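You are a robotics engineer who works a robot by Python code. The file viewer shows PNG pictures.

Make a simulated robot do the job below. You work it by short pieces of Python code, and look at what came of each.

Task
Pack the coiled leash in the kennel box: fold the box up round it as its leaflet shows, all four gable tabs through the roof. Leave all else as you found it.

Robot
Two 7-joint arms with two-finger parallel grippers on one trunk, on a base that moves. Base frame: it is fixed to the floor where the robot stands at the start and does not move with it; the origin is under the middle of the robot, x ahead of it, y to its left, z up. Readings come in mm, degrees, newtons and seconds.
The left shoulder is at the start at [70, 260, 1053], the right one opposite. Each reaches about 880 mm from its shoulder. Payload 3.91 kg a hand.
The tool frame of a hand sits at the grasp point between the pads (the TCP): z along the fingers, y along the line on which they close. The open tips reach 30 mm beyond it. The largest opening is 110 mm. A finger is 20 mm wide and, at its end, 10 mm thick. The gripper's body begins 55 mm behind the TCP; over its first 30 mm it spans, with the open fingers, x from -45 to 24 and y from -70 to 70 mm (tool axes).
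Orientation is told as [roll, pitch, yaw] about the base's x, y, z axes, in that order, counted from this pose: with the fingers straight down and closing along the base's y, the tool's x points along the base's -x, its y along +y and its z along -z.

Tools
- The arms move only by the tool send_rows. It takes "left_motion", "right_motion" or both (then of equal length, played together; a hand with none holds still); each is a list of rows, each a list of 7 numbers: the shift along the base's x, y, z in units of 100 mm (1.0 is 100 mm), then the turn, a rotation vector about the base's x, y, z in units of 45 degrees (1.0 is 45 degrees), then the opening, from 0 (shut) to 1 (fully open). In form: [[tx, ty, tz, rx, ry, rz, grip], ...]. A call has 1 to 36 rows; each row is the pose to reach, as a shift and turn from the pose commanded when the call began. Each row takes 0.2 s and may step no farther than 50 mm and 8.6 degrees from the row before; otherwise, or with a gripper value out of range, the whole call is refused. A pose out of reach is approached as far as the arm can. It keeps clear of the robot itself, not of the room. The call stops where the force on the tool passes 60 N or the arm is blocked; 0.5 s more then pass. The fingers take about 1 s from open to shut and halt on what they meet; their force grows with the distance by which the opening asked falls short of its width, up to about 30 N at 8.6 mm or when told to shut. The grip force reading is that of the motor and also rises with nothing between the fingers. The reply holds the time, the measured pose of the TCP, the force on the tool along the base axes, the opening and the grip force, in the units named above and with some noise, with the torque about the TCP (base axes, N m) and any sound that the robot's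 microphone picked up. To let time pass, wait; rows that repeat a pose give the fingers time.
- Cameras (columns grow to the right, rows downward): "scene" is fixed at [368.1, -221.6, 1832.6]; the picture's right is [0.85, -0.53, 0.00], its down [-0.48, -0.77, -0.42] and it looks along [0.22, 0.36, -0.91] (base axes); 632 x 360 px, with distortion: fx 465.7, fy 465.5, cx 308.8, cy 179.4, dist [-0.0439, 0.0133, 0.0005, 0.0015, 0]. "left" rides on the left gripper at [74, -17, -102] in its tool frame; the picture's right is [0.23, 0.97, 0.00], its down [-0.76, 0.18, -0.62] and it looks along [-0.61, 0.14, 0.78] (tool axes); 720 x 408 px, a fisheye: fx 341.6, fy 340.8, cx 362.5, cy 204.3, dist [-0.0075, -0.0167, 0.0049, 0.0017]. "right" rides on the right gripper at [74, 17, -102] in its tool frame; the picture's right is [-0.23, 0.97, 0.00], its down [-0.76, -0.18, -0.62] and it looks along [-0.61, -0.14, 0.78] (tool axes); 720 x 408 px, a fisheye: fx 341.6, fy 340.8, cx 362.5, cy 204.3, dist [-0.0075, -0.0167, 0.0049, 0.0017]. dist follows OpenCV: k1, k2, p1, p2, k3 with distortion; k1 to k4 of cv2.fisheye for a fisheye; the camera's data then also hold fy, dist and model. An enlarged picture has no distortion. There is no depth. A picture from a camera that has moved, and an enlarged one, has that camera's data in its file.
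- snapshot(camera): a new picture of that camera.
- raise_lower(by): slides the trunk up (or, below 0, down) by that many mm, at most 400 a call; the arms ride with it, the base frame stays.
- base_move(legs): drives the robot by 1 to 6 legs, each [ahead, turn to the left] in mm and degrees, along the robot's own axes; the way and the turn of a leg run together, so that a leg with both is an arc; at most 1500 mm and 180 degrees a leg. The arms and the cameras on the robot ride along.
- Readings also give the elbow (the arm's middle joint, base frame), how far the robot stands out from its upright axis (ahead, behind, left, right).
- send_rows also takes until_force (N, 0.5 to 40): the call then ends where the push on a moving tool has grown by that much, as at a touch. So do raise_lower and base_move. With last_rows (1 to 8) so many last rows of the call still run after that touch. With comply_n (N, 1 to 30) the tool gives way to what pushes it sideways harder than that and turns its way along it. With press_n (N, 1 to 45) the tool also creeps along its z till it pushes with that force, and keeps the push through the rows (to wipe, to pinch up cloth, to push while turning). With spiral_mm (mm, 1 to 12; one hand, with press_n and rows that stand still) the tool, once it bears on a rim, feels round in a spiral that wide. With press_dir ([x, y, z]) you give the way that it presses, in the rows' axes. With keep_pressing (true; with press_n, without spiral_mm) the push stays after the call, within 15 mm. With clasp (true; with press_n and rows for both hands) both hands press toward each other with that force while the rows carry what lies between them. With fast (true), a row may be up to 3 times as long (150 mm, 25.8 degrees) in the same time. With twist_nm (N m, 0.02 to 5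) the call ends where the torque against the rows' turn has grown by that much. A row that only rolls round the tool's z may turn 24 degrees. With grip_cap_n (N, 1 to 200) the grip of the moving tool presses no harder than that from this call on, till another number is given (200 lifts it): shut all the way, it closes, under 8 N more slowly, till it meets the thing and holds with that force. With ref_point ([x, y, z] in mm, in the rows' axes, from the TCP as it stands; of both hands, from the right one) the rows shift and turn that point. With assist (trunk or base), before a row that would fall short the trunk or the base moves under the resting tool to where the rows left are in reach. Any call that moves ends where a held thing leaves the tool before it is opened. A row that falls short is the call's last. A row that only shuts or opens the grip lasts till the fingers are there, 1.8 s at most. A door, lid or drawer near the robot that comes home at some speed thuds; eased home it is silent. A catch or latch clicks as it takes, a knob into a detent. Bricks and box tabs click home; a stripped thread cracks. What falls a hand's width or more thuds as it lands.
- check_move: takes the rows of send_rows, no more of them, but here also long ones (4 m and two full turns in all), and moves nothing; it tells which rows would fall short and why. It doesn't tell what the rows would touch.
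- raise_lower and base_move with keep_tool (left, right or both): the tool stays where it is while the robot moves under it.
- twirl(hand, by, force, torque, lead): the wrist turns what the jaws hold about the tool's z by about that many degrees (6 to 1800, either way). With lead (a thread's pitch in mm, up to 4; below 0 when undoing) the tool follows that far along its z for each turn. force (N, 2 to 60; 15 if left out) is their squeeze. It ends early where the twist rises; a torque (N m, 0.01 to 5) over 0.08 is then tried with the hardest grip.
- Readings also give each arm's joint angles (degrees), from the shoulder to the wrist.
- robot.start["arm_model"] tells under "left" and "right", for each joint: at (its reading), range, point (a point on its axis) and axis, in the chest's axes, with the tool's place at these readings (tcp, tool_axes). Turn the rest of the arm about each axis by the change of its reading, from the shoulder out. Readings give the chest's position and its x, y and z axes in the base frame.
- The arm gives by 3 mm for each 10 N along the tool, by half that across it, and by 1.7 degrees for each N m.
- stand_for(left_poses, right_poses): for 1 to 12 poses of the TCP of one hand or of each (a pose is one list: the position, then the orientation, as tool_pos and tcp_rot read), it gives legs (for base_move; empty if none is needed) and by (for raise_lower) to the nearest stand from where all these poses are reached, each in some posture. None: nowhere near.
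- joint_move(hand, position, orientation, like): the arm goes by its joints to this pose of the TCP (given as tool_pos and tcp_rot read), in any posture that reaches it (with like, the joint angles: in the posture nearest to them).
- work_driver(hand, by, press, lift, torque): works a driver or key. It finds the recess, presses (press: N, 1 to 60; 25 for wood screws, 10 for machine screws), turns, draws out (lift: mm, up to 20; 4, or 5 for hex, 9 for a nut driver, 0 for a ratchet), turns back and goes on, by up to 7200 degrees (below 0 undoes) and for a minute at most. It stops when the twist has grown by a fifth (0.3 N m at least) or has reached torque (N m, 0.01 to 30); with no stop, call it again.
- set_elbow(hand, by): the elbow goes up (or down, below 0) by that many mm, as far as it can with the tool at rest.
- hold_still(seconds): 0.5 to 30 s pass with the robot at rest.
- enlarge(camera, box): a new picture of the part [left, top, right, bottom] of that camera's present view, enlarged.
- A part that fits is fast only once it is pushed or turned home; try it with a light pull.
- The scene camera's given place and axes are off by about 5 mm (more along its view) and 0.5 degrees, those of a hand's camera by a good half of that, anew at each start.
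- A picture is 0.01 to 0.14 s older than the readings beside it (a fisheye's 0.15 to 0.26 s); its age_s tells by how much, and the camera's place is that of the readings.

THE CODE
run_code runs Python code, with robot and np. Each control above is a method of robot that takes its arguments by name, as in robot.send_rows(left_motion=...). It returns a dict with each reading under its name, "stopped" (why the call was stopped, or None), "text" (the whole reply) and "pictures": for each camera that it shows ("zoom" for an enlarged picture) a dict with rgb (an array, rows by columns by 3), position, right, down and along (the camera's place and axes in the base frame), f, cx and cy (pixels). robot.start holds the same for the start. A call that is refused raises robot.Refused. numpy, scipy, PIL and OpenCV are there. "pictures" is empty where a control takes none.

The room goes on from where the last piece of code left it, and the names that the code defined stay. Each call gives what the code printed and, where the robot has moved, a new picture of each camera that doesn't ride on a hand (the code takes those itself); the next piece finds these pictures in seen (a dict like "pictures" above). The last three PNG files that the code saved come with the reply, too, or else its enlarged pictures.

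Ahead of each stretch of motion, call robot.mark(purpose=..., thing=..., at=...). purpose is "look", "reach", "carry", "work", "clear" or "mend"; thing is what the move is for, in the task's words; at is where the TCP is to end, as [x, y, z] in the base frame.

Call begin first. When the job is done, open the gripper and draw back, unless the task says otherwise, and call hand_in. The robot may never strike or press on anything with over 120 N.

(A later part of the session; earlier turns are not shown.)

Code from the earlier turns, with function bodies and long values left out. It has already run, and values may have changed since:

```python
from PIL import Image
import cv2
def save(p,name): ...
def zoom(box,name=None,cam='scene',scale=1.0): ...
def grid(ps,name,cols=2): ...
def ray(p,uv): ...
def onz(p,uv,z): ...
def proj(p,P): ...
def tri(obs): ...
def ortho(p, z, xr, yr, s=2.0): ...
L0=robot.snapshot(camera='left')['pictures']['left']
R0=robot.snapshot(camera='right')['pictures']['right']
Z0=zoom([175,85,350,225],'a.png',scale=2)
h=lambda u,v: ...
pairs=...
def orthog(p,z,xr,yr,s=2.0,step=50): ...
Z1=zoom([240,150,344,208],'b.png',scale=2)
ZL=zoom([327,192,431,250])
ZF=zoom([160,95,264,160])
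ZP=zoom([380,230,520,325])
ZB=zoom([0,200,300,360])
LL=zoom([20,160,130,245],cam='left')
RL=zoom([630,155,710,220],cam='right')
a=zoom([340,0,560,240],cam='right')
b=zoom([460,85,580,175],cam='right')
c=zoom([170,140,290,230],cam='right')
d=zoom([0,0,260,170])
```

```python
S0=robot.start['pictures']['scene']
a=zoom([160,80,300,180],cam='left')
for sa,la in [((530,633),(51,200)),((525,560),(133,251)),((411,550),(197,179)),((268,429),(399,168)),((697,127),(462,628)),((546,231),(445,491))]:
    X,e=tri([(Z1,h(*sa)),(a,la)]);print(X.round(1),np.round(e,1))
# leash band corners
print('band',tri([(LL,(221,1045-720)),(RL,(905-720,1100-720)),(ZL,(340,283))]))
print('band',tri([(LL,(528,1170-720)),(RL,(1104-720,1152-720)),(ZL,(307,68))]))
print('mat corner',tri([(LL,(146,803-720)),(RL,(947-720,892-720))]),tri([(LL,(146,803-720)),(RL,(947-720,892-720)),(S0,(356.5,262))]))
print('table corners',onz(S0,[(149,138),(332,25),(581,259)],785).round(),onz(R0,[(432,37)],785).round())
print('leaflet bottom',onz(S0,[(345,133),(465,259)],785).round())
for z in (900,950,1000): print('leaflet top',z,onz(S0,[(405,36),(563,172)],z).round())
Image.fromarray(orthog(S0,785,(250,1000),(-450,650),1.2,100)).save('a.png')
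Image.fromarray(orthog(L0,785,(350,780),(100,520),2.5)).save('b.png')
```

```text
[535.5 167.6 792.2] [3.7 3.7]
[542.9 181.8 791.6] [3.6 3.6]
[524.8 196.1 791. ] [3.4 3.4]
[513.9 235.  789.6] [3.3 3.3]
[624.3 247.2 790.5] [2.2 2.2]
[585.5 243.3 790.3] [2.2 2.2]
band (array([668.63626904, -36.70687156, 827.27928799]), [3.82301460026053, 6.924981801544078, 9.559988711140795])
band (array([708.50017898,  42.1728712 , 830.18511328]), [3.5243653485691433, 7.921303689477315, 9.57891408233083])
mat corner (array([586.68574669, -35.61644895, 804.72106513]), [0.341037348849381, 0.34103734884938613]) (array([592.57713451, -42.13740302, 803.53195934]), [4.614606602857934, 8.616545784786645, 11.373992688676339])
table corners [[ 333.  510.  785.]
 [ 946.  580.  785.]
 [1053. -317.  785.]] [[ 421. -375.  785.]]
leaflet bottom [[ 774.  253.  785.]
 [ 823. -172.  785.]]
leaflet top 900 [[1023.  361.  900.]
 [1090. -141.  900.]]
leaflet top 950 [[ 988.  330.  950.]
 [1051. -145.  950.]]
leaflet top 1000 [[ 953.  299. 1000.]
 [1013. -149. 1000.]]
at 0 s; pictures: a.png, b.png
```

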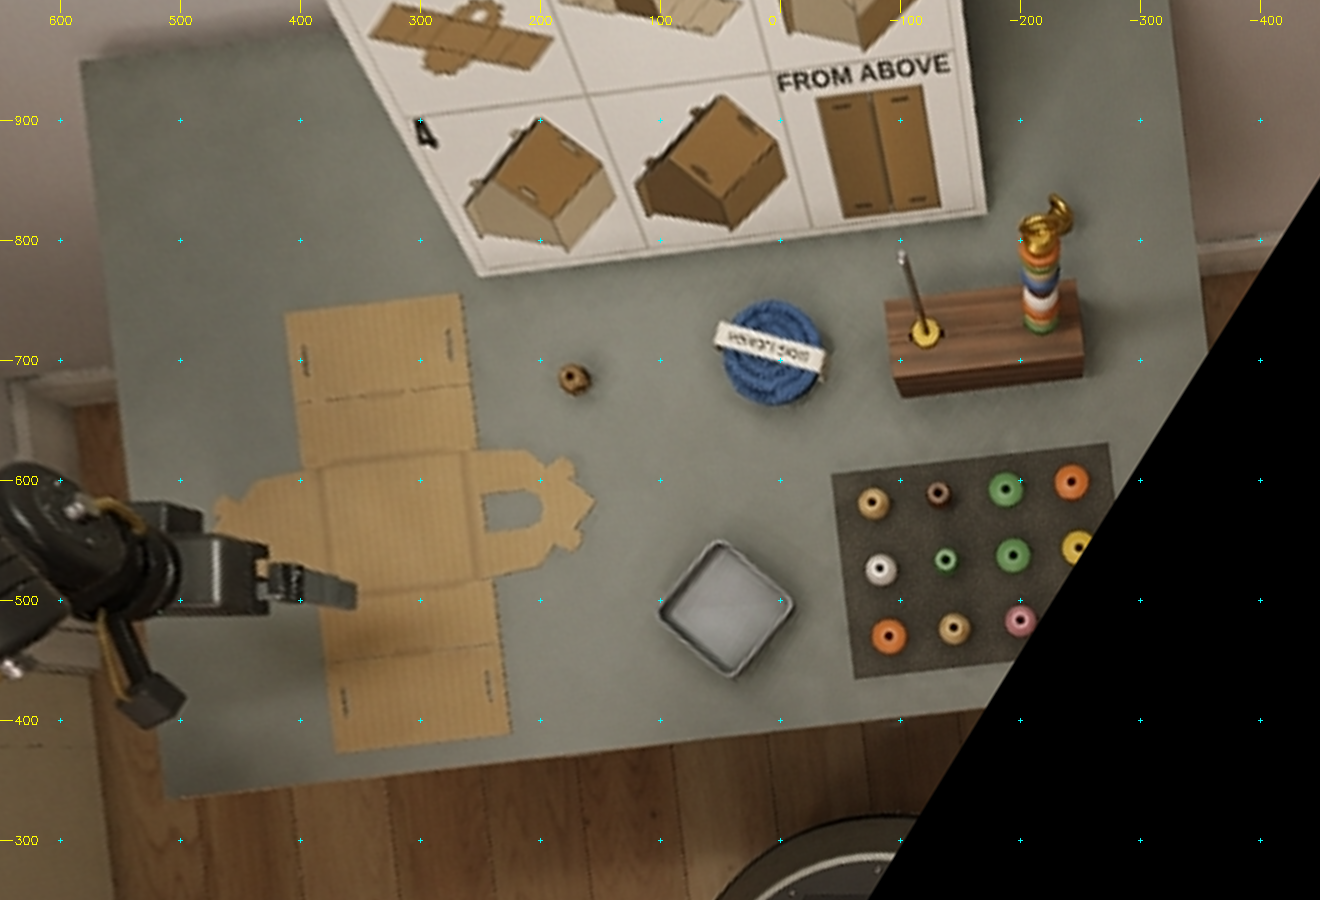

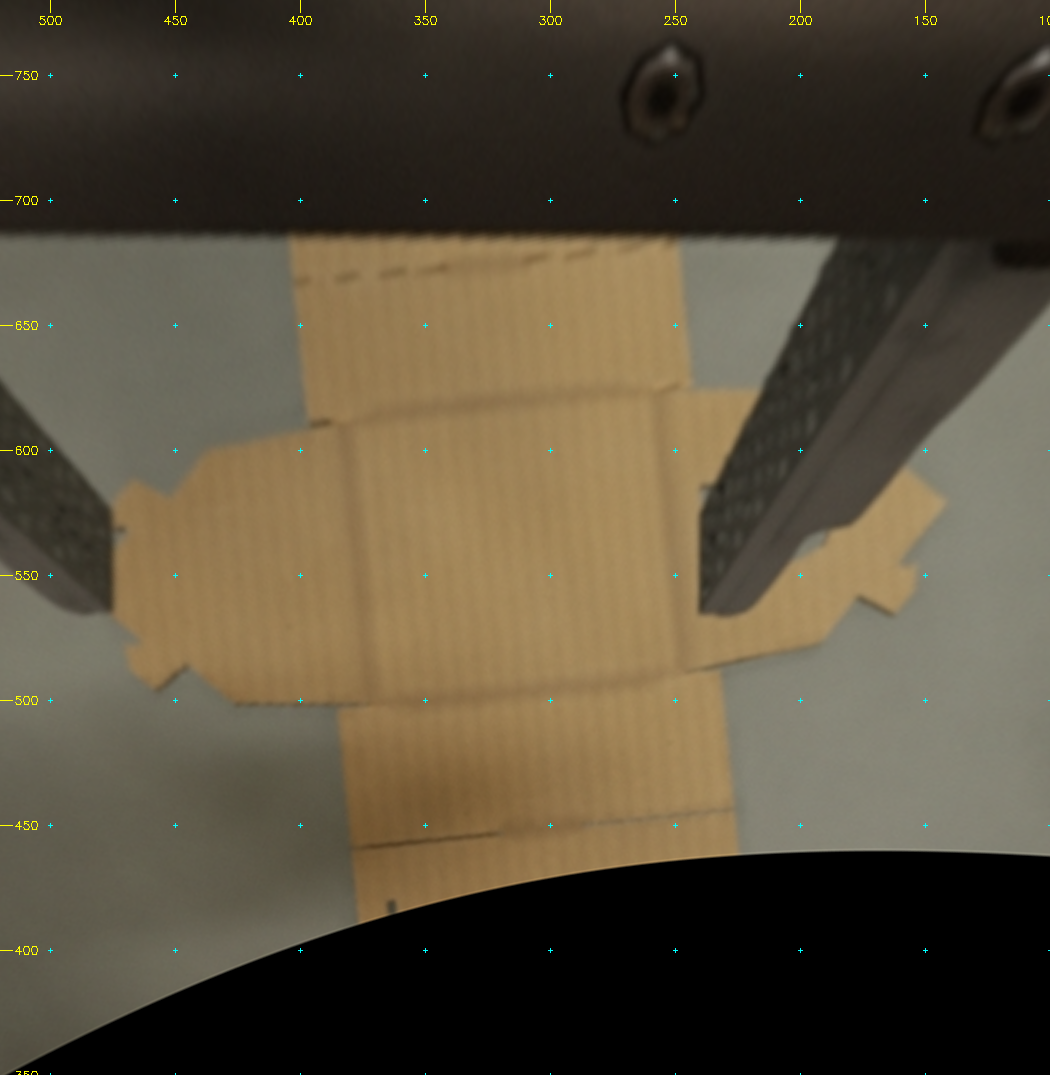

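```python
from scipy.spatial.transform import Rotation as Rot
from scipy.optimize import least_squares
AM=robot.start['arm_model']
T0=np.diag([-1.,1,-1])
def rpy2R(rpy): return Rot.from_euler('xyz',rpy,degrees=True).as_matrix()@T0
def R2rpy(R): return Rot.from_matrix(R@T0).as_euler('xyz',degrees=True)
def rv(ax,deg):
    ax=np.asarray(ax,float); return Rot.from_rotvec(ax/np.linalg.norm(ax)*np.radians(deg)).as_matrix()
def fk(hand,q):
    m=AM[hand]; R=np.eye(3); t=np.zeros(3); pts=[]
    for i in range(7):
        p=np.array(m['point'][i]); pts.append(R@p+t)
        Ri=rv(m['axis'][i],q[i]-m['at'][i]); t=t+R@(p-Ri@p); R=R@Ri
    return R@np.array(m['tcp'])+t, R@np.array(m['tool_axes']).T, np.array(pts)
def ik(hand,P,R,stand,q0=None):
    x,y,hd,z=stand; Rc=rv([0,0,1],hd); Pl=Rc.T@(np.array(P)-[x,y,z]); Rl=Rc.T@R
    m=AM[hand]; lo,hi=np.array(m['range']).T; q0=np.clip(np.array(m['at'] if q0 is None else q0),lo+1.1,hi-1.1)
    mid=(lo+hi)/2; hw=(hi-lo)/2
    def f(q):
        p,r,_=fk(hand,q); return np.r_[p-Pl,Rot.from_matrix(r@Rl.T).as_rotvec()*300,(q-q0)*0.01,((q-mid)/hw)**7*1.0]
    s=least_squares(f,q0,bounds=(lo+1,hi-1),max_nfev=60); e=np.linalg.norm(s.fun[:6])
    pts=fk(hand,s.x)[2]@Rc.T+[x,y,z]
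    return s.x,e,pts
print('left wall',onz(S0,[(68,175),(245,52)],0).round())
for z in (200,250,300): print('base rim',z,np.linalg.norm(onz(S0,[(142,325),(190,308),(240,326),(262,358)],z)[:,:2],axis=1).round())
c_=zoom([340,0,560,240],cam='right'); print('leg foot',onz(c_,[(184,88),(217,76)],0).round(),'corner',onz(c_,[(258,196)],800).round())
print('left corner',onz(S0,[(149,138)],800).round())
C=np.array([556,312,801.5]); yaw=6.4; U=rv([0,0,1],yaw)[:,0]; V=rv([0,0,1],yaw)[:,1]; Zv=np.array([0,0,1.])
B=lambda u,v,w:C+u*U+v*V+w*Zv
RL_=rpy2R([0,0,yaw-90]); RR_=rpy2R([0,0,yaw+90]); RF=rpy2R([0,0,yaw])
tests={'left':[('gab',B(0,140,30),RL_),('gabup',B(0,30,110),rv(U,-20)@RL_),('hold',B(-60,20,50),rv(V,-40)@RF),('far',B(160,0,30),RL_),('near',B(-160,0,30),RL_),('nearup',B(-60,0,150),RL_)],
'right':[('leash',[690,5,835],RR_),('place',B(0,0,35),RR_),('hold',B(0,-17,55),rv(U,35)@RR_),('gab',B(0,-140,30),RR_),('far',B(160,0,30),RR_),('near',B(-160,0,30),RR_)]}
for stand in [(120,220,8,1051),(140,190,18,1051),(120,220,8,1150)]:
    print(stand)
    for hd in tests:
        q=None
        for n,P,R in tests[hd]:
            q,e,pts=ik(hd,P,R,stand,q); print(' ',hd,n,q.round(),round(e,1),pts[3].round())
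```

```text
left wall [[ -76. 1077.    0.]
 [ 914. 1262.    0.]]
base rim 200 [256. 274. 290. 297.]
base rim 250 [241. 267. 291. 300.]
base rim 300 [227. 260. 291. 303.]
leg foot [[ 444. -333.    0.]
 [ 441. -293.    0.]] corner [[ 415. -379.  800.]]
left corner [[334. 500. 800.]]
(120, 220, 8, 1051)
  left gab [ 115.   23. -116.  121.  -65.   11.   93.] 0.0 [ 464.  657. 1188.]
  left gabup [ 116.   24. -103.  119.  -55.   17.  100.] 0.0 [ 459.  655. 1200.]
  left hold [ 119.   12. -146.  143.  -16.  -57.  171.] 144.2 [ 481.  596. 1209.]
  left far [ 112.   -8. -132.   68.  -55.   37.   78.] 0.0 [ 511.  461. 1173.]
  left near [ 122.   -6. -110.  138.  -51.    5.  139.] 0.0 [ 481.  463. 1240.]
  left nearup [ 133.    5. -107.  119.  -57.   31.  115.] 0.0 [ 435.  531. 1301.]
  right leash [-64. 146.  55. 102. -66.  17.  66.] 0.0 [ 551. -175. 1179.]
  right place [-65. 146.  72. 129. -53.  10. 100.] 196.1 [ 552. -171. 1182.]
  right hold [-65. 146.  61. 128. -26.   4.  97.] 87.6 [ 553. -173. 1177.]
  right gab [-65. 146.  68. 129. -61.  10.  96.] 90.3 [ 552. -171. 1180.]
  right far [-65. 146.  66. 113. -48.  10.  84.] 231.4 [ 553. -172. 1179.]
  right near [-65. 146.  76. 143. -51.  12. 115.] 204.5 [ 551. -171. 1184.]
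(140, 190, 18, 1051)
  left gab [ 114.   16. -116.  115.  -64.   13.   85.] 0.0 [ 429.  641. 1190.]
  left gabup [ 115.   17. -102.  114.  -55.   20.   92.] 0.0 [ 424.  640. 1200.]
  left hold [ 124.    3. -146.  143.  -12.  -53.  171.] 122.2 [ 437.  562. 1242.]
  left far [ 112.  -18. -133.   61.  -54.   41.   72.] 0.0 [ 488.  433. 1163.]
  left near [ 121.   -9. -108.  137.  -53.    6.  131.] 0.0 [ 458.  477. 1235.]
  left nearup [ 132.    1. -105.  117.  -57.   31.  108.] 0.0 [ 406.  523. 1299.]
  right leash [-52. 138.  40. 118. -58.  14.  79.] 0.0 [ 596. -184. 1214.]
  right place [-65. 146.  72. 131. -56.  10. 110.] 161.5 [ 633. -120. 1182.]
  right hold [-65. 146.  61. 132. -28.  -4. 106.] 50.2 [ 635. -122. 1176.]
  right gab [-65. 146.  69. 134. -64.   9. 110.] 56.9 [ 634. -120. 1180.]
  right far [-65. 146.  65. 112. -53.  11.  92.] 176.2 [ 634. -121. 1178.]
  right near [-65. 146.  76. 143. -52.  13. 125.] 195.0 [ 632. -120. 1184.]
(120, 220, 8, 1150)
  left gab [ 101.   22. -119.  116.  -64.   -2.   90.] 0.0 [ 490.  655. 1202.]
  left gabup [ 102.   23. -105.  118.  -55.    4.   94.] 0.0 [ 487.  654. 1218.]
  left hold [  86.   -3. -146.  138.   75. -114.   82.] 9.0 [ 529.  506. 1101.]
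  left far [  44.  -17.  -17.   68.    0. -114.  -68.] 12.4 [438. 408. 912.]
  left near [  61.    8. -131.  143.   83. -114.  -29.] 89.7 [466. 560. 948.]
  left nearup [  68.   14. -119.  143.   83. -114.  -40.] 170.7 [483. 597. 997.]
  right leash [-65. 146.  38. 106. -45.   9.  69.] 36.3 [ 554. -179. 1265.]
  right place [-65. 146.  58. 130. -42.   2.  94.] 226.5 [ 553. -174. 1274.]
  right hold [-65. 146.  46. 129. -15.  -1.  88.] 133.9 [ 554. -177. 1269.]
  right gab [-65. 146.  51. 129. -46.   0.  90.] 125.2 [ 554. -175. 1271.]
  right far [-65. 146.  55. 115. -39.   6.  82.] 261.2 [ 554. -174. 1273.]
  right near [-65. 146.  58. 143. -41.  -0. 104.] 235.8 [ 553. -173. 1274.]
at 0 s; pictures: 028_zoom.png
```

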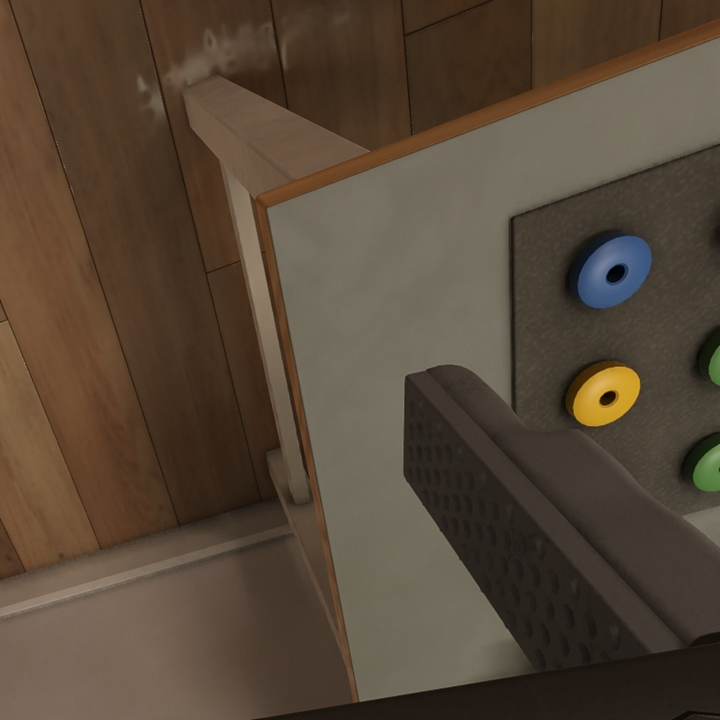

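```python
qL=[115,23,-116,121,-65,11,93]; qR=[115,23,116,121,65,11,-93]
print(fk('left',qL)[:2]); print(fk('right',qR)[:2])
tests={'left':[('gab',B(0,140,30),RL_),('gabup',B(0,30,110),rv(U,-20)@RL_),('hold',B(-20,0,53),rv(V,-40)@RL_),('holdd',B(-20,10,53),rv([0,0,1],-25)@rv(V,-35)@rv([0,0,1],25)@RL_),('far',B(160,0,30),RL_),('near',B(-160,0,30),RL_),('nearup',B(-60,0,150),RL_),('nearlean',B(-90,0,100),rv(V,-30)@RL_),('farlean',B(90,0,100),rv(V,30)@RL_)],
'right':[('leash',[690,5,835],RR_),('place',B(0,0,35),RR_),('hold',B(0,-17,55),rv(U,35)@RR_),('gab',B(0,-140,30),RR_),('far',B(160,0,30),RR_),('near',B(-160,0,30),RR_),('nearlean',B(-90,0,100),rv(V,-30)@RR_),('farlean',B(90,0,100),rv(V,30)@RR_)]}
for stand in [(100,240,6.4,1051),(100,240,6.4,1180),(60,240,6.4,1100),(130,240,6.4,1250)]:
    print(stand)
    for hd in tests:
        for n,P,R in tests[hd]:
            q,e,pts=ik(hd,P,R,stand,qL if hd=='left' else qR); print(' ',hd,n,q.round(),round(e,1),pts[3].round())
```

```text
(array([ 450.51047929,  166.56103885, -215.88808143]), array([[ 4.09062359e-02,  9.99053316e-01,  1.48125021e-02],
       [ 9.99162932e-01, -4.08926405e-02, -1.21894885e-03],
       [-6.12122406e-04,  1.48500155e-02, -9.99889556e-01]]))
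(array([ 319.23852168, -507.64508692, -276.88289651]), array([[ 0.68199386,  0.72021308,  0.127191  ],
       [ 0.66773998, -0.68412439,  0.29342314],
       [ 0.29834165, -0.11518227, -0.9474837 ]]))
(100, 240, 6.4, 1051)
  left gab [ 115.   22. -117.  118.  -64.   12.   93.] 0.0 [ 461.  656. 1189.]
  left gabup [ 115.   22. -103.  115.  -56.   17.   99.] 0.0 [ 457.  655. 1198.]
  left hold [ 124.  -16. -119.  130.  -72.  -21.  144.] 0.0 [ 456.  410. 1239.]
  left holdd [ 118.    3. -114.  134.  -63.  -29.  129.] 0.0 [ 481.  534. 1216.]
  left far [ 108.  -10. -126.   57.  -66.   35.   69.] 0.0 [ 505.  458. 1145.]
  left near [ 116.   -5. -105.  134.  -60.    8.  137.] 0.0 [ 485.  484. 1208.]
  left nearup [ 129.    4. -105.  114.  -62.   31.  113.] 0.0 [ 438.  537. 1284.]
  left nearlean [ 135.  -12. -107.  138.  -66.   -4.  147.] 0.0 [ 416.  428. 1300.]
  left farlean [ 117.  -16. -146.   57.  -55.   82.   72.] 12.7 [ 484.  423. 1189.]
  right leash [121. -18. 138.  97.  49.  25. 105.] 0.0 [ 511.  124. 1220.]
  right place [100. -22. 146.  34.  83.  44. 171.] 173.8 [ 538.  154. 1088.]
  right hold [120. -22. 146. 108.  83.   6. 108.] 105.4 [ 504.  150. 1209.]
  right gab [126. -22. 146. 110.  58.  20. 106.] 116.4 [ 487.  148. 1240.]
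  right far [ 99. -22. 146.  24.  75.  47. 171.] 56.9 [ 539.  154. 1081.]
  right near [124. -22. 146. 143.  66.   1.  77.] 235.4 [ 492.  149. 1231.]
  right nearlean [134. -22. 146. 143.  72. -16.  67.] 236.5 [ 457.  145. 1282.]
  right farlean [109. -22. 146.  52.  83.  43. 165.] 143.7 [ 528.  153. 1144.]
(100, 240, 6.4, 1180)
  left gab [  96.   20. -119.  111.  -63.   -3.   88.] 0.0 [ 490.  653. 1206.]
  left gabup [ 100.   20. -108.  113.  -53.    2.   92.] 0.0 [ 488.  650. 1231.]
  left hold [ 102.  -21. -130.  120.  -79.  -37.  147.] 0.0 [ 498.  387. 1229.]
  left holdd [  95.    2. -120.  126.  -65.  -47.  121.] 0.0 [ 519.  535. 1199.]
  left far [  92.  -11. -126.   47.  -63.   25.   64.] 0.0 [ 516.  449. 1174.]
  left near [  95.   -8. -116.  126.  -65.  -11.  130.] 0.0 [ 518.  467. 1198.]
  left nearup [ 113.    1. -110.  116.  -62.   12.  114.] 0.0 [ 494.  522. 1317.]
  left nearlean [ 111.  -22. -119.  133.  -76.  -24.  154.] 0.0 [ 481.  379. 1289.]
  left farlean [ 100.  -18. -146.   46.  -62.   73.   64.] 9.0 [ 507.  413. 1215.]
  right leash [105. -18. 138.  91.  46.  13. 107.] 0.0 [ 546.  124. 1251.]
  right place [ 79. -22. 146.  15.  73.  51. 171.] 148.5 [ 528.  153. 1086.]
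  right hold [100. -22. 146.  94.  81.  -5. 108.] 94.7 [ 539.  154. 1216.]
  right gab [107. -22. 146. 102.  53.   7. 107.] 113.0 [ 532.  153. 1258.]
  right far [ 81. -22. 146.  10.  62.  54. 171.] 24.1 [ 531.  153. 1100.]
  right near [ 91. -22. 146. 143.  80. -34.  56.] 220.4 [ 540.  154. 1164.]
  right nearlean [105. -22. 146. 143.  83. -43.  49.] 217.1 [ 534.  153. 1249.]
  right farlean [ 94. -22. 146.  38.  83.  44. 171.] 89.8 [ 540.  154. 1177.]
(60, 240, 6.4, 1100)
  left gab [ 107.   19. -118.  106.  -64.    9.   85.] 0.0 [ 442.  644. 1193.]
  left gabup [ 109.   19. -106.  106.  -55.   15.   91.] 0.0 [ 438.  643. 1209.]
  left hold [ 114.  -14. -123.  120.  -72.  -28.  134.] 0.0 [ 449.  429. 1230.]
  left holdd [ 106.    6. -115.  125.  -62.  -34.  115.] 0.0 [ 464.  560. 1195.]
  left far [  99.  -19. -143.   36.  -56.   49.   66.] 0.1 [ 466.  408. 1133.]
  left near [ 108.   -4. -110.  125.  -63.    3.  126.] 0.0 [ 465.  492. 1204.]
  left nearup [ 122.    2. -109.  108.  -63.   25.  106.] 0.0 [ 426.  527. 1294.]
  left nearlean [ 124.  -12. -114.  131.  -69.  -13.  140.] 0.0 [ 419.  434. 1293.]
  left farlean [ 109.  -16. -146.   49.  -57.   78.   69.] 36.8 [ 459.  423. 1193.]
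  right leash [111. -16. 136.  84.  52.  24. 112.] 0.0 [ 500.  110. 1215.]
  right place [ 94. -22. 146.  28.  81.  46. 171.] 134.4 [ 500.  154. 1102.]
  right hold [110. -22. 146.  88.  83.   4. 121.] 83.5 [ 487.  153. 1198.]
  right gab [116. -22. 146.  94.  57.  23. 117.] 100.3 [ 475.  151. 1232.]
  right far [ 92. -22. 146.  18.  67.  50. 171.] 26.6 [ 500.  154. 1088.]
  right near [115. -22. 146. 143.  69. -12.  72.] 224.2 [ 478.  152. 1226.]
  right nearlean [118. -22. 146. 143.  81. -35.  54.] 218.7 [ 470.  151. 1244.]
  right farlean [102. -22. 146.  42.  83.  44. 171.] 114.5 [ 497.  154. 1151.]
(130, 240, 6.4, 1250)
  left gab [  86.   21. -119.  110.  -62.  -13.   86.] 0.0 [ 518.  655. 1211.]
  left gabup [  90.   20. -111.  115.  -51.   -9.   90.] 0.0 [ 521.  651. 1242.]
  left hold [  88.  -22. -136.  115.  -83.  -45.  150.] 7.8 [ 528.  384. 1218.]
  left holdd [  83.    2. -123.  122.  -67.  -58.  119.] 0.0 [ 543.  533. 1185.]
  left far [  84.   -9. -122.   51.  -61.   15.   65.] 0.0 [ 544.  464. 1197.]
  left near [  82.  -10. -121.  122.  -68.  -22.  129.] 0.0 [ 541.  457. 1186.]
  left nearup [ 103.   -2. -114.  119.  -63.    0.  118.] 0.0 [ 543.  509. 1325.]
  left nearlean [  96.  -22. -125.  130.  -83.  -33.  156.] 15.8 [ 528.  380. 1266.]
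  left farlean [  93.  -16. -143.   49.  -59.   64.   68.] 0.0 [ 541.  423. 1243.]
  right leash [ 97. -18. 140.  92.  42.   5. 107.] 0.0 [ 581.  129. 1270.]
  right place [ 65. -22. 146.   3.  64.  57. 171.] 141.7 [ 526.  149. 1077.]
  right hold [ 90. -22. 146.  93.  79. -13. 103.] 96.0 [ 569.  154. 1221.]
  right gab [ 97. -22. 146. 102.  51.  -3. 104.] 116.6 [ 570.  154. 1266.]
  right far [ 71. -22. 146.   3.  56.  57. 171.] 20.6 [ 543.  151. 1112.]
  right near [ 81. -22. 146. 143.  83. -42.  50.] 216.8 [ 561.  153. 1170.]
  right nearlean [ 96. -22. 146. 143.  83. -48.  47.] 220.0 [ 570.  154. 1264.]
  right farlean [ 86. -22. 146.  34.  83.  44. 171.] 73.2 [ 567.  154. 1199.]
at 0 s; pictures: none, as the robot has not moved
```

```python
qR=list(qL)
for stand in [(100,240,6.4,1100),(110,255,6.4,1100)]:
    print(stand)
    for hd in tests:
        for n,P,R in tests[hd]:
            q,e,pts=ik(hd,P,R,stand,qL); print(' ',hd,n,q.round(),round(e,1),pts[3].round())
for z in (1051,1100,1150):
    q,e,pts=ik('right',[419,-448,1040+z-1051],rpy2R([0,0,0]),(0,0,0,z),qL); print(q.round(),e,pts[3].round())
print(robot.stand_for(right_poses=[[690,5,835,0,0,96],[556,312,835,0,0,96]],left_poses=[[540,450,835,0,0,-84]]))
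```

```text
(100, 240, 6.4, 1100)
  left gab [ 108.   21. -118.  116.  -64.    6.   92.] 0.0 [ 476.  655. 1197.]
  left gabup [ 109.   21. -105.  115.  -55.   11.   97.] 0.0 [ 472.  654. 1213.]
  left hold [ 116.  -19. -123.  128.  -75.  -28.  147.] 0.0 [ 477.  396. 1237.]
  left holdd [ 110.    1. -117.  132.  -65.  -37.  128.] 0.0 [ 502.  527. 1214.]
  left far [ 102.  -10. -125.   55.  -65.   30.   68.] 0.0 [ 513.  459. 1158.]
  left near [ 108.   -7. -109.  132.  -63.   -0.  136.] 0.0 [ 503.  473. 1206.]
  left nearup [ 123.    3. -106.  116.  -62.   23.  114.] 0.0 [ 462.  532. 1300.]
  left nearlean [ 126.  -17. -111.  138.  -70.  -12.  151.] 0.0 [ 446.  404. 1301.]
  left farlean [ 110.  -17. -146.   53.  -59.   79.   68.] 9.1 [ 496.  418. 1200.]
  right leash [ 108.   33. -123.   93.  -66.   13.   59.] 0.0 [ 538. -159. 1184.]
  right place [ 107.   -5. -113.   97.  -64.   14.  102.] 0.0 [ 551.   92. 1195.]
  right hold [  96.   22. -104.  113.  -42.    0.   90.] 0.0 [ 570.  -86. 1128.]
  right gab [ 107.   15. -117.  113.  -63.    7.   96.] 0.0 [ 564.  -41. 1198.]
  right far [ 101.  -18. -130.   46.  -64.   37.   68.] 0.0 [ 532.  164. 1148.]
  right near [ 107.  -12. -106.  125.  -65.    3.  135.] 0.0 [ 536.  133. 1197.]
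  right nearlean [ 125.  -20. -108.  130.  -72.   -9.  148.] 0.0 [ 469.  178. 1289.]
  right farlean [ 110.  -20. -146.   51.  -51.   80.   77.] 14.7 [ 516.  173. 1196.]
(110, 255, 6.4, 1100)
  left gab [ 108.   19. -117.  118.  -64.    5.   96.] 0.0 [ 491.  659. 1198.]
  left gabup [ 109.   19. -105.  117.  -54.   10.  100.] 0.0 [ 486.  657. 1214.]
  left hold [ 116.  -22. -121.  127.  -77.  -26.  150.] 0.0 [ 482.  393. 1235.]
  left holdd [ 111.   -3. -118.  133.  -65.  -36.  133.] 0.0 [ 510.  514. 1220.]
  left far [ 102.  -10. -124.   57.  -65.   29.   70.] 0.0 [ 522.  469. 1160.]
  left near [ 108.  -10. -107.  131.  -63.    0.  138.] 0.0 [ 512.  470. 1203.]
  left nearup [ 123.    1. -105.  116.  -62.   23.  117.] 0.0 [ 473.  533. 1301.]
  left nearlean [ 126.  -19. -109.  137.  -71.  -11.  153.] 0.0 [ 452.  402. 1298.]
  left farlean [ 111.  -18. -146.   53.  -56.   80.   71.] 2.9 [ 503.  424. 1200.]
  right leash [ 108.   36. -123.   96.  -67.   12.   59.] 0.0 [ 540. -160. 1184.]
  right place [ 107.   -3. -113.  101.  -63.   12.  104.] 0.0 [ 564.   94. 1198.]
  right hold [  96.   25. -104.  116.  -42.   -1.   91.] 0.0 [ 576.  -85. 1128.]
  right gab [ 108.   17. -117.  117.  -64.    6.   97.] 0.0 [ 572.  -41. 1199.]
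  right far [ 102.  -13. -125.   54.  -65.   31.   70.] 0.0 [ 553.  152. 1157.]
  right near [ 107.  -11. -107.  129.  -64.    1.  138.] 0.0 [ 547.  145. 1200.]
  right nearlean [ 126.  -20. -107.  134.  -72.   -9.  152.] 0.0 [ 474.  194. 1294.]
  right farlean [ 111.  -20. -146.   53.  -54.   80.   74.] 4.7 [ 528.  184. 1199.]
[ 160.   48. -146.  108.  -83.   39.  131.] 0.01648623517560736 [ 185. -529. 1293.]
[ 160.   48. -146.  108.  -83.   39.  131.] 0.01648623517560736 [ 185. -529. 1342.]
[ 160.   48. -146.  108.  -83.   39.  131.] 0.01648623517560736 [ 185. -529. 1392.]
{'stopped': None, 'text': 'legs: [[0.0, 71.6], [237.2, 0.0], [0.0, -71.6]]\nby: 0.0', 'legs': [[0.0, 71.6], [237.2, 0.0], [0.0, -71.6]], 'by': 0.0, 'pictures': {}}
at 0 s; pictures: scene
```

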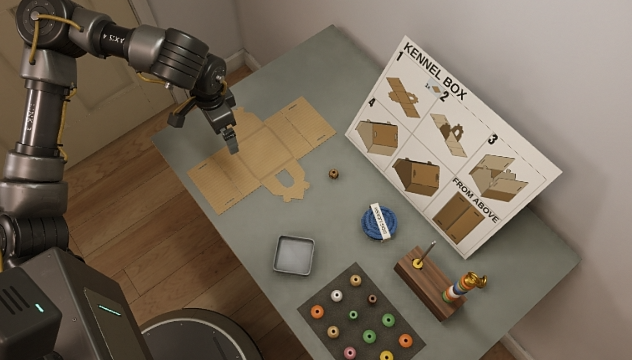

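```python
q,e,pts=ik('right',[450,-290,1070],rpy2R([0,0,90]),(0,0,0,1051),[135,30,-120,110,-60,35,80]); print(q.round(),e)
ST=dict(robot.start)
def upd(r,show=True):
    for k,v in r.items():
        if k not in('pictures',): ST[k]=v
    if show: print(r['text'])
    return r
robot.mark(purpose='reach',thing='coiled leash',at=[690,5,835])
r=upd(robot.joint_move(hand='right',position=[450,-290,1070],orientation=[0,0,90],like=[float(x) for x in q]))
if r['stopped'] is None and r['right_joint angles'][1]<90:
    r=upd(robot.base_move(legs=[[0,68.5],[269,0],[0,-61.8]]))
```

```text
[ 152.   32. -130.  109.  -73.   47.   66.] 0.004600662556793776
clock: 6.1
left_tool_pos: [479.4, 344.4, 963.6]
left_tcp_rot: [0.0, 0.0, 0.1]
left_ft_force: [-0.2, 0.4, -0.1]
left_torque: [-0.02, 0.01, -0.02]
left_gripper_width: 110.0
left_gripper_force: 0.0
left_joint angles: [130.8, 44.4, -117.1, 109.7, -83.6, 27.5, 149.9]
left_elbow: [299.2, 504.1, 1230.5]
right_tool_pos: [448.5, -289.2, 1069.6]
right_tcp_rot: [-0.2, -0.1, 90.0]
right_ft_force: [-1.3, 0.2, -0.3]
right_torque: [-0.01, 0.05, -0.02]
right_gripper_width: 109.9
right_gripper_force: 0.1
right_joint angles: [152.8, 31.7, -131.6, 109.9, -71.8, 46.6, 66.1]
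right_elbow: [238.9, -437.2, 1340.1]
trunk travel left (down, up): [-563.0, 377.0]
robot x, y, heading: [-0.0, -4.9, -0.3]
stands out: [531.0, 284.0, 584.0, 518.0]
chest position: [0.3, 0.5, 1051.4]
chest axes: [[1.0, 0.0, -0.0001], [0.0, 1.0, -0.0001], [0.0001, 0.0001, 1.0]]
clock: 14.1
left_tool_pos: [541.5, 645.7, 963.7]
left_tcp_rot: [-0.1, 0.0, 5.9]
left_ft_force: [0.2, -0.2, 0.1]
left_torque: [0.03, 0.04, 0.01]
left_gripper_width: 110.0
left_gripper_force: 0.1
left_joint angles: [130.7, 44.5, -117.0, 109.6, -83.8, 27.4, 149.9]
left_elbow: [345.1, 789.1, 1233.4]
right_tool_pos: [578.5, 12.1, 1070.4]
right_tcp_rot: [-0.1, 0.0, 96.0]
right_ft_force: [0.6, 0.7, 0.9]
right_torque: [-0.03, 0.0, 0.01]
right_gripper_width: 109.9
right_gripper_force: 0.1
right_joint angles: [152.6, 31.8, -131.4, 109.8, -72.0, 46.5, 66.0]
right_elbow: [389.1, -160.4, 1338.9]
trunk travel left (down, up): [-563.0, 377.0]
robot x, y, heading: [99.4, 254.8, 5.9]
stands out: [532.0, 284.0, 584.0, 519.0]
chest position: [100.6, 255.0, 1051.8]
chest axes: [[0.9947, 0.1032, -0.0001], [-0.1032, 0.9947, 0.0001], [0.0002, 0.0, 1.0]]
at 14 s; pictures: scene
```

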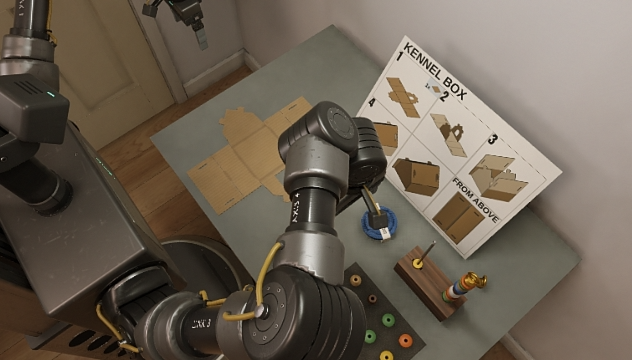

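```python
def snap(c): return robot.snapshot(camera=c)['pictures'][c]
L1=snap('left');R1=snap('right')
Z2=zoom([190,95,294,153])
grid([L1,R1],'a.png',1)
Image.fromarray(orthog(Z2,801.5,(420,680),(300,500),5,20)).save('b.png')
grid([orthog(R1,801.5,(350,780),(-100,520),1.5),orthog(L1,801.5,(350,780),(-100,520),1.5)],'c.png',1)
```

```text
at 14 s; pictures: a.png, b.png, c.png
```

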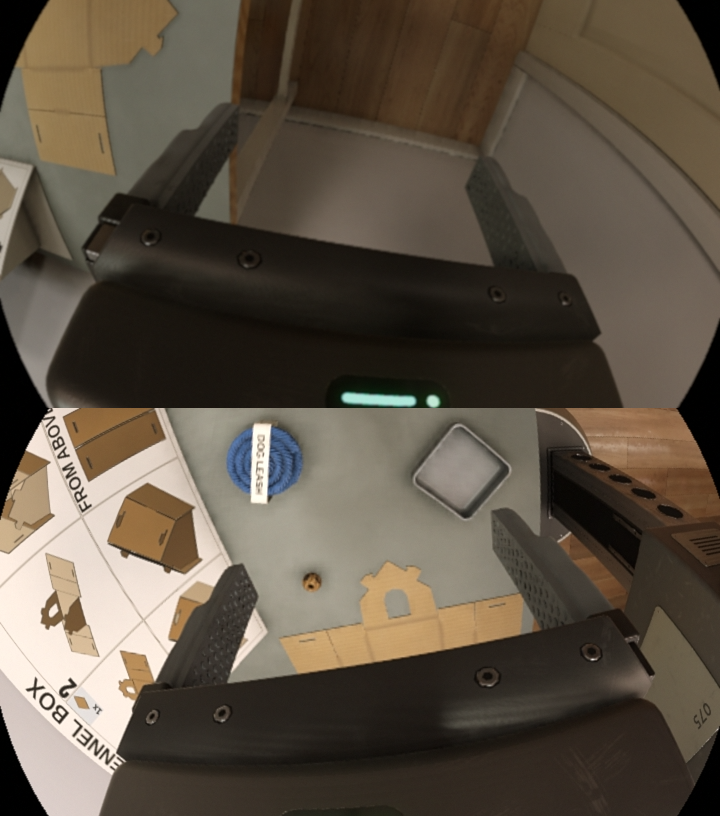

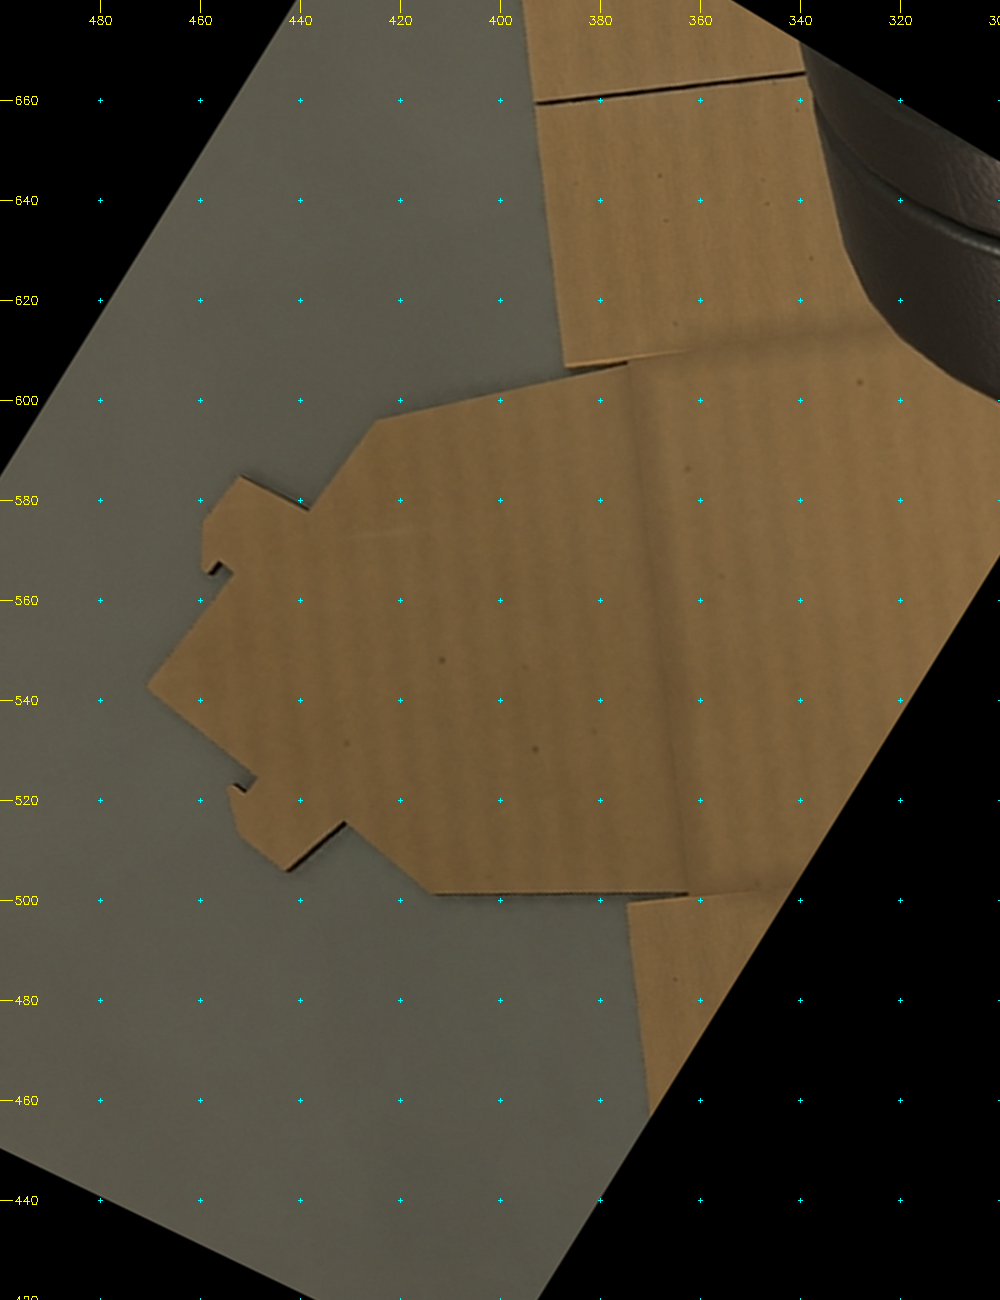

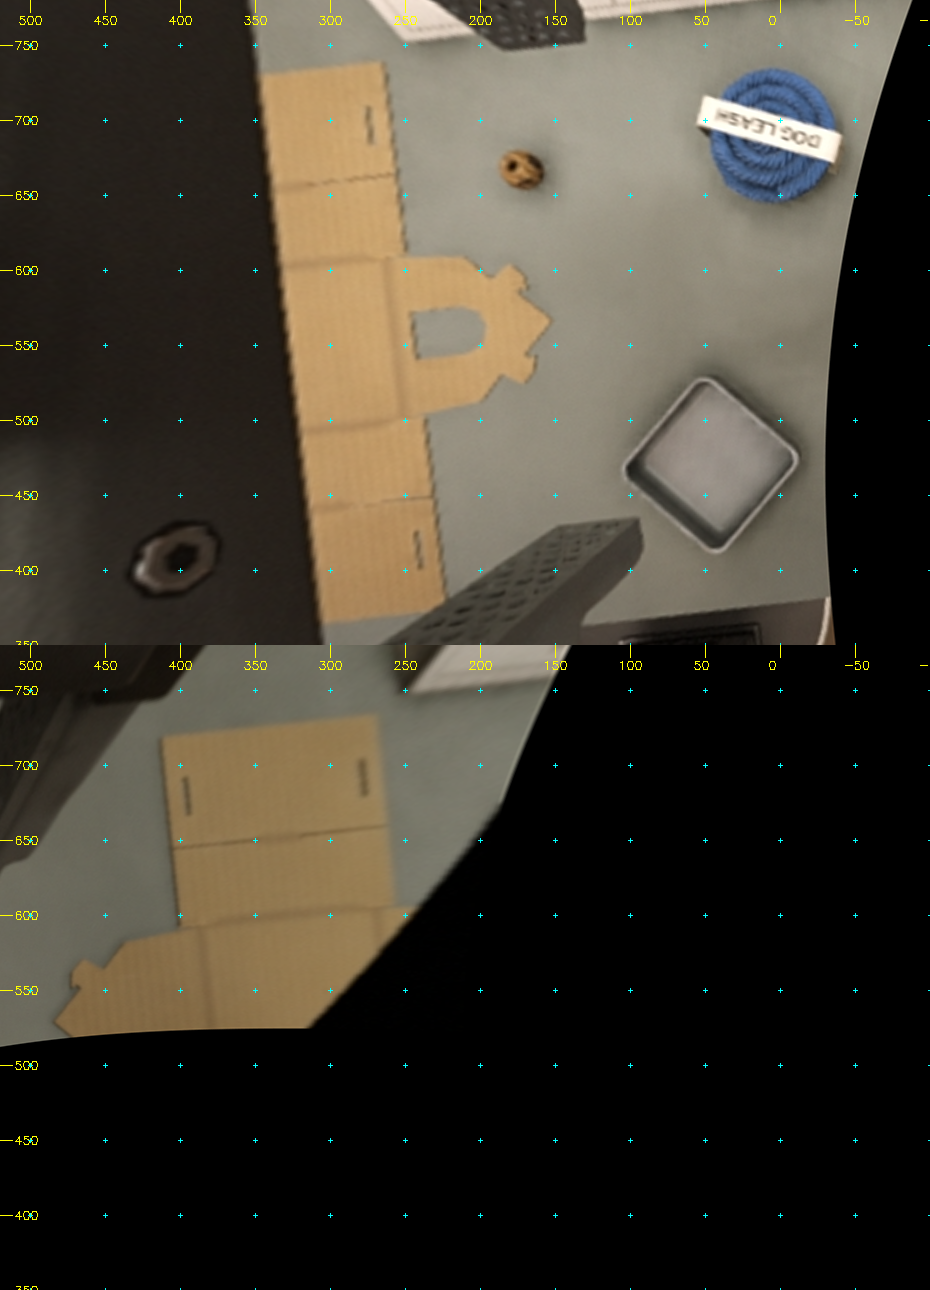

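```python
from scipy.ndimage import map_coordinates, gaussian_filter
k=0.98425
# quarter outline (u,v) from apex round to the roof corner, then slot
Q=np.array([(0,60+104.8*k),(21.1*k,60+84.2*k),(23.8*k,60+86.9*k),(21.4*k,60+89.6*k),(22.4*k,60+90.6*k),(32.2*k,60+89.3*k),(40.6*k,60+80.8*k),(32.2*k,60+67.5*k),(48.6*k,60+51.8*k),(53.5,60),(54,72.3),(181.3,72.3)])
SL=np.array([128.5,154,57.5,61.3])
def flat_edges(Q,SL):
    E=[]
    for su in(1,-1):
        for sv in(1,-1):
            P=np.vstack([Q,[Q[-1,0],0]])*[su,sv]
            S=np.array([(SL[0],SL[2]),(SL[1],SL[2]),(SL[1],SL[3]),(SL[0],SL[3]),(SL[0],SL[2])])*[su,sv]
            for A in(P,S):
                for i in range(len(A)-1): E.append((A[i],A[i+1],su*sv))
    return E
def samples(E,step=2.0):
    out=[]
    for j,(a,b,s) in enumerate(E):
        L=np.linalg.norm(b-a)
        if L<3: continue
        n=max(1,min(12,int((L-2)/step)))
        for t in (np.arange(n)+.5)/n: out.append((j,(1+t*(L-2))/L))
    return out
SM=samples(flat_edges(Q,SL))
def spts(Q,SL):
    E=flat_edges(Q,SL); P=[];N=[]
    for j,t in SM:
        a,b,s=E[j]; d=(b-a)/np.linalg.norm(b-a); P.append(a+t*(b-a)); N.append(s*np.array([-d[1],d[0]]))
    return np.array(P),np.array(N)
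def b2w(pose,P):
    P=np.atleast_2d(P)
    if P.shape[1]==2: P=np.c_[P,np.zeros(len(P))]
    return P@rv([0,0,1],pose[3]).T+np.array(pose[:3])
def find_edges(p,pose,rng=1.8,P=None,N=None):
    if P is None: P,N=spts(Q,SL)
    im=np.asarray(p['rgb']).astype(float); f=gaussian_filter(im[...,0]-im[...,2],0.6)
    ts=np.linspace(-rng,rng,41); idx=[];uvs=[]
    for i in range(len(P)):
        uv=proj(p,b2w(pose,P[i]+ts[:,None]*N[i]))
        if uv.min()<2 or uv[:,0].max()>im.shape[1]-3 or uv[:,1].max()>im.shape[0]-3: continue
        if (b2w(pose,P[i])[0]-p['position'])@p['along']<10: continue
        g=map_coordinates(f,[uv[:,1],uv[:,0]],order=1)
        hi=g[:6].mean(); lo=g[6:].min()
        if hi<45 or lo>0.45*hi or g[:6].min()<0.8*hi: continue
        th=(hi+lo)/2; j=np.argmax(g<th); a=(g[j-1]-th)/(g[j-1]-g[j])
        idx.append(i); uvs.append(uv[j-1]*(1-a)+uv[j]*a)
    return np.array(idx,int),np.array(uvs).reshape(-1,2)
poseS=np.array([561.2,308.95,801.5,6.55])
for it in range(2):
    obs=[(p,)+find_edges(p,poseS) for p in (Z0,Z1,Z2)]
    W=[(i,onz(p,uv,801.5)) for p,i,uv in obs]
    Q0=Q.copy();SL0=SL.copy()
    def res(x):
        pose=[x[0],x[1],801.5,x[2]]; q=Q0+x[3:27].reshape(-1,2); q[0,0]=0; P,N=spts(q,SL0+x[27:]); Pw=b2w(pose,P); Nw=b2w([0,0,0,x[2]],N)
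        return np.concatenate([((w-Pw[i])*Nw[i]).sum(1) for i,w in W]+[x[3:]*0.1])
    s=least_squares(res,np.r_[poseS[[0,1,3]],np.zeros(28)],loss='soft_l1',f_scale=0.2)
    poseS[[0,1,3]]=s.x[:3]; Q=Q0+s.x[3:27].reshape(-1,2); Q[0,0]=0; SL=SL0+s.x[27:]
print(poseS,Q.round(1),SL.round(1),np.median(abs(s.fun)),[len(i) for i,w in W])
R1a=zoom([340,140,460,250],cam='right'); R1b=zoom([270,140,530,280],cam='right'); R1c=zoom([215,5,315,105],cam='right')
L1a=zoom([20,0,190,180],cam='left')
grid([R1a,R1b,R1c,L1a],'a.png')
```

```text
[561.32847259 309.27953744 801.5          6.5246289 ] [[  0.  163.2]
 [ 21.7 141.6]
 [ 22.2 147.1]
 [ 22.  146.9]
 [ 22.1 149.3]
 [ 31.6 147.9]
 [ 40.  139.5]
 [ 31.2 126.6]
 [ 47.8 110.7]
 [ 53.7  54.8]
 [ 53.8  72.3]
 [181.7  72.3]] [127.7 154.   57.6  61.2] 0.08939300872835632 [266, 108, 126]
at 14 s; pictures: a.png
```

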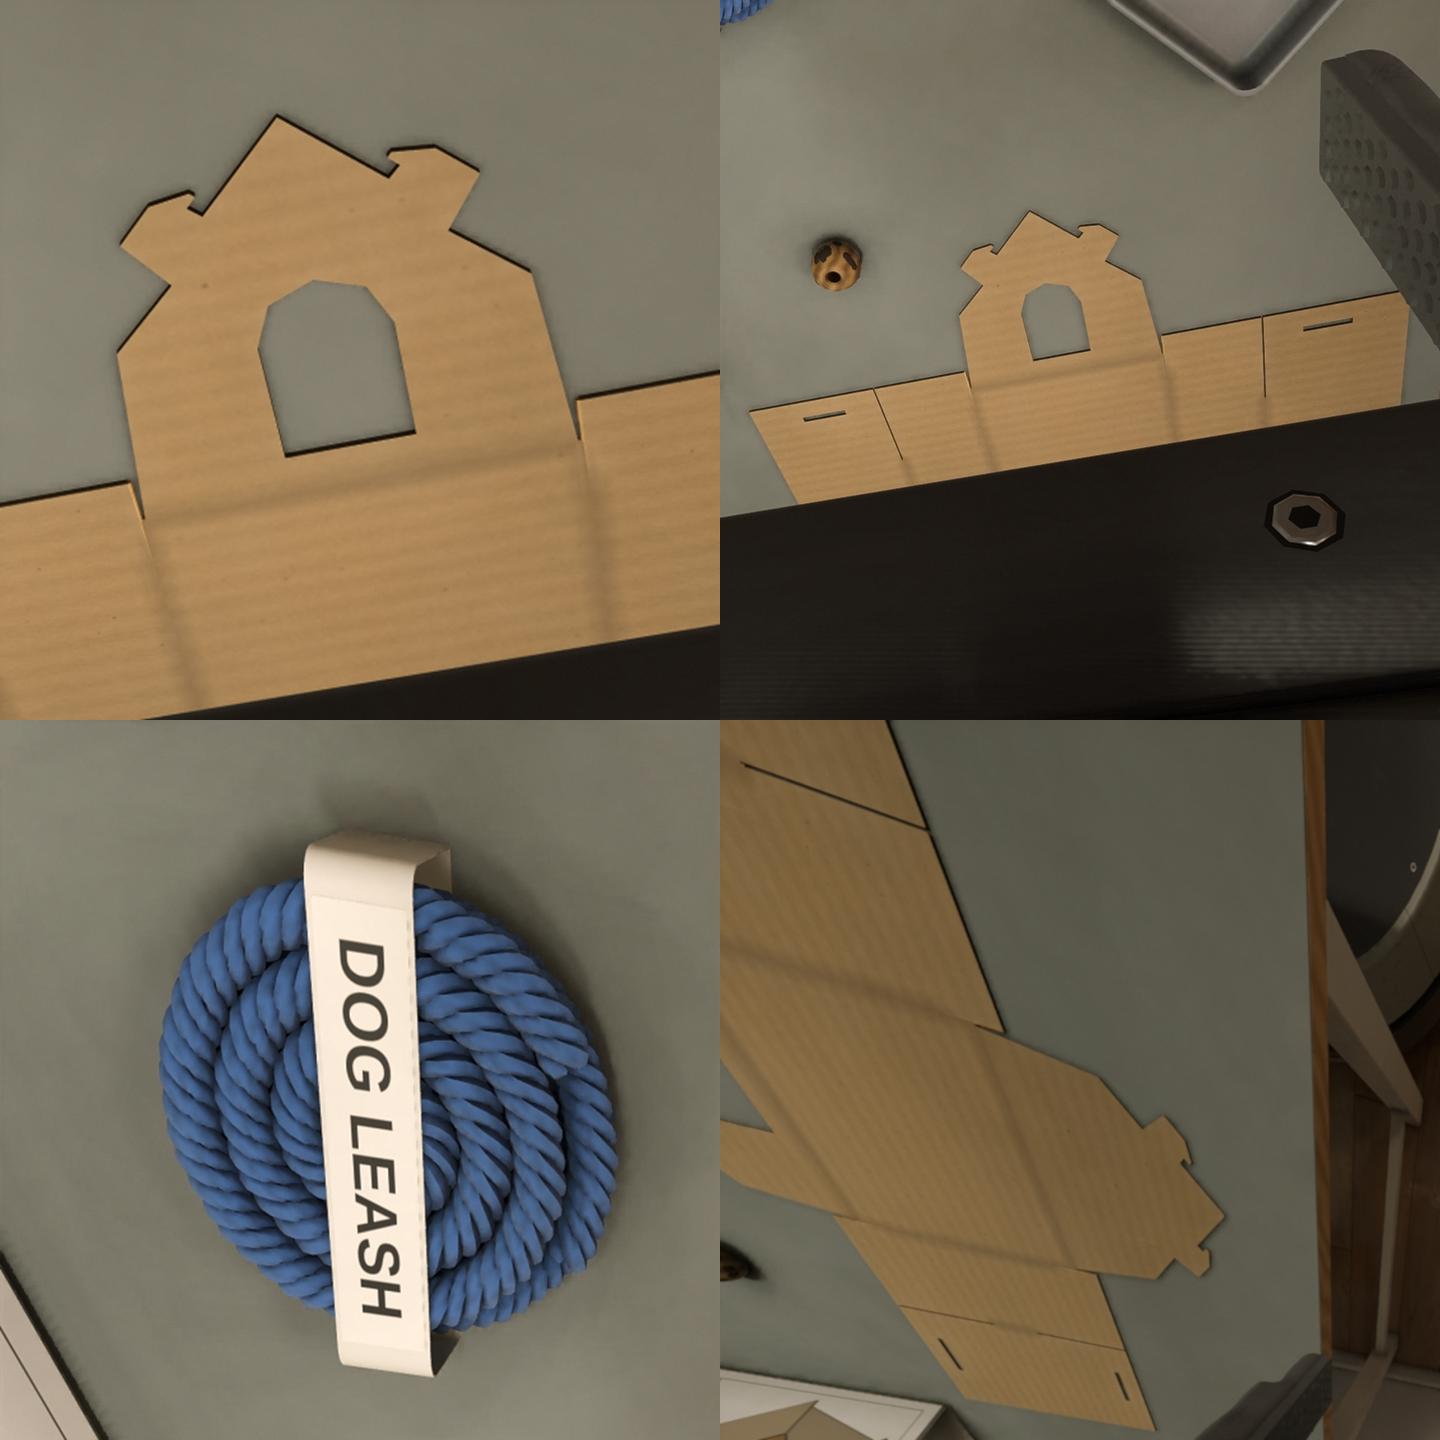

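```python
Q[1]=(20.7,142.7);Q[2]=(23.4,145.5);Q[3]=(21.1,148.0);Q[4]=(22.1,149.3);Q[9]=(53.2,60);Q[10]=(53.8,72.3)
SM=samples(flat_edges(Q,SL))
def pnp(ps,pose0,rngs=(5,3,1.8,1.5)):
    """camera pose in the blank's frame from several zooms of one camera. returns R,t (blank->world as this camera sees it)"""
    Rb=rv([0,0,1],pose0[3]); tb=np.array(pose0[:3],float); P,N=spts(Q,SL)
    def inb(p,Rb,tb):
        q=dict(p); q['position']=Rb.T@(p['position']-tb)
        for k_ in('right','down','along'): q[k_]=Rb.T@p[k_]
        return q
    for rg in rngs:
        obs=[(p,)+find_edges(inb(p,Rb,tb),[0,0,0,0],rg) for p in ps]
        obs=[o for o in obs if len(o[1])]
        def res(x):
            R_=Rot.from_rotvec(x[3:]/100).as_matrix()@Rb; t_=tb+x[:3]
            return np.concatenate([((onz(inb(p,R_,t_),uv,0)[:,:2]-P[i])*N[i]).sum(1) for p,i,uv in obs]+[x*0.02])
        s=least_squares(res,np.zeros(6),loss='cauchy',f_scale=rg/6)
        Rb=Rot.from_rotvec(s.x[3:]/100).as_matrix()@Rb; tb=tb+s.x[:3]
    print('pnp',tb.round(1),Rot.from_matrix(Rb).as_euler('xyz',degrees=True).round(2),'n',[len(o[1]) for o in obs],'med',np.median(abs(s.fun)).round(3))
    return Rb,tb,obs
oR1=pnp([R1a,R1b],[549,311,801.5,6.3]); oL1=pnp([L1a],[546,321,801.5,6.0])
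cb=onz(R1c,[(304,150),(413,160),(432,655),(340,642)],828); print(cb.round(1),cb.mean(0))
print(onz(R1c,[(160,340),(590,400)],823).round(1),onz(R1c,[(618,420)],805).round(1))
# fingertip corners as each camera sees them (tool frame)
def tool(hand): return np.array(ST[hand+'_tool_pos'],float),rpy2R(ST[hand+'_tcp_rot'])
def intool(p,hand):
    P,R=tool(hand); q=dict(p); q['position']=R.T@(p['position']-P)
    for k_ in('right','down','along'): q[k_]=R.T@p[k_]
    return q
fa=zoom([160,80,300,180],cam='left'); fb=zoom([430,135,570,235],cam='left'); fc=zoom([460,85,580,175],cam='right'); fd=zoom([170,140,290,230],cam='right')
print(onz(intool(fa,'left'),[(446,281),(447,452)],30).round(1),onz(intool(fb,'left'),[(228,240),(153,383)],30).round(1))
print(onz(intool(fc,'right'),[(167,267),(164,456)],30).round(1),onz(intool(fd,'right'),[(464,215),(557,388)],30).round(1))
print(intool(fa,'left')['position'],intool(fc,'right')['position'])
grid([fa,fb,fc,fd],'a.png')
```

```text
pnp [547.7 313.4 806.5] [ 0.42 -0.16  6.48] n [114, 193] med 0.071
pnp [546.8 321.9 800.4] [-0.05 -0.19  6.08] n [139] med 0.033
[[682.6 -38.8 828. ]
 [664.5 -35.1 828. ]
 [687.6  48.1 828. ]
 [705.2  43.3 828. ]] [684.98049195   4.36119523 828.        ]
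[[721.1 -13.1 823. ]
 [645.    6.6 823. ]] [[644.3  14.4 805. ]]
[[ 13.7 -56.   30. ]
 [ -5.8 -56.1  30. ]] [[13.4 54.  30. ]
 [-5.9 54.  30. ]]
[[12.6 58.2 30. ]
 [-7.1 58.3 30. ]] [[ 11.8 -54.5  30. ]
 [ -7.7 -54.4  30. ]]
[  74.93278224  -17.06526918 -102.17037112] [  73.08303138   16.25278044 -101.12852047]
at 14 s; pictures: a.png
```

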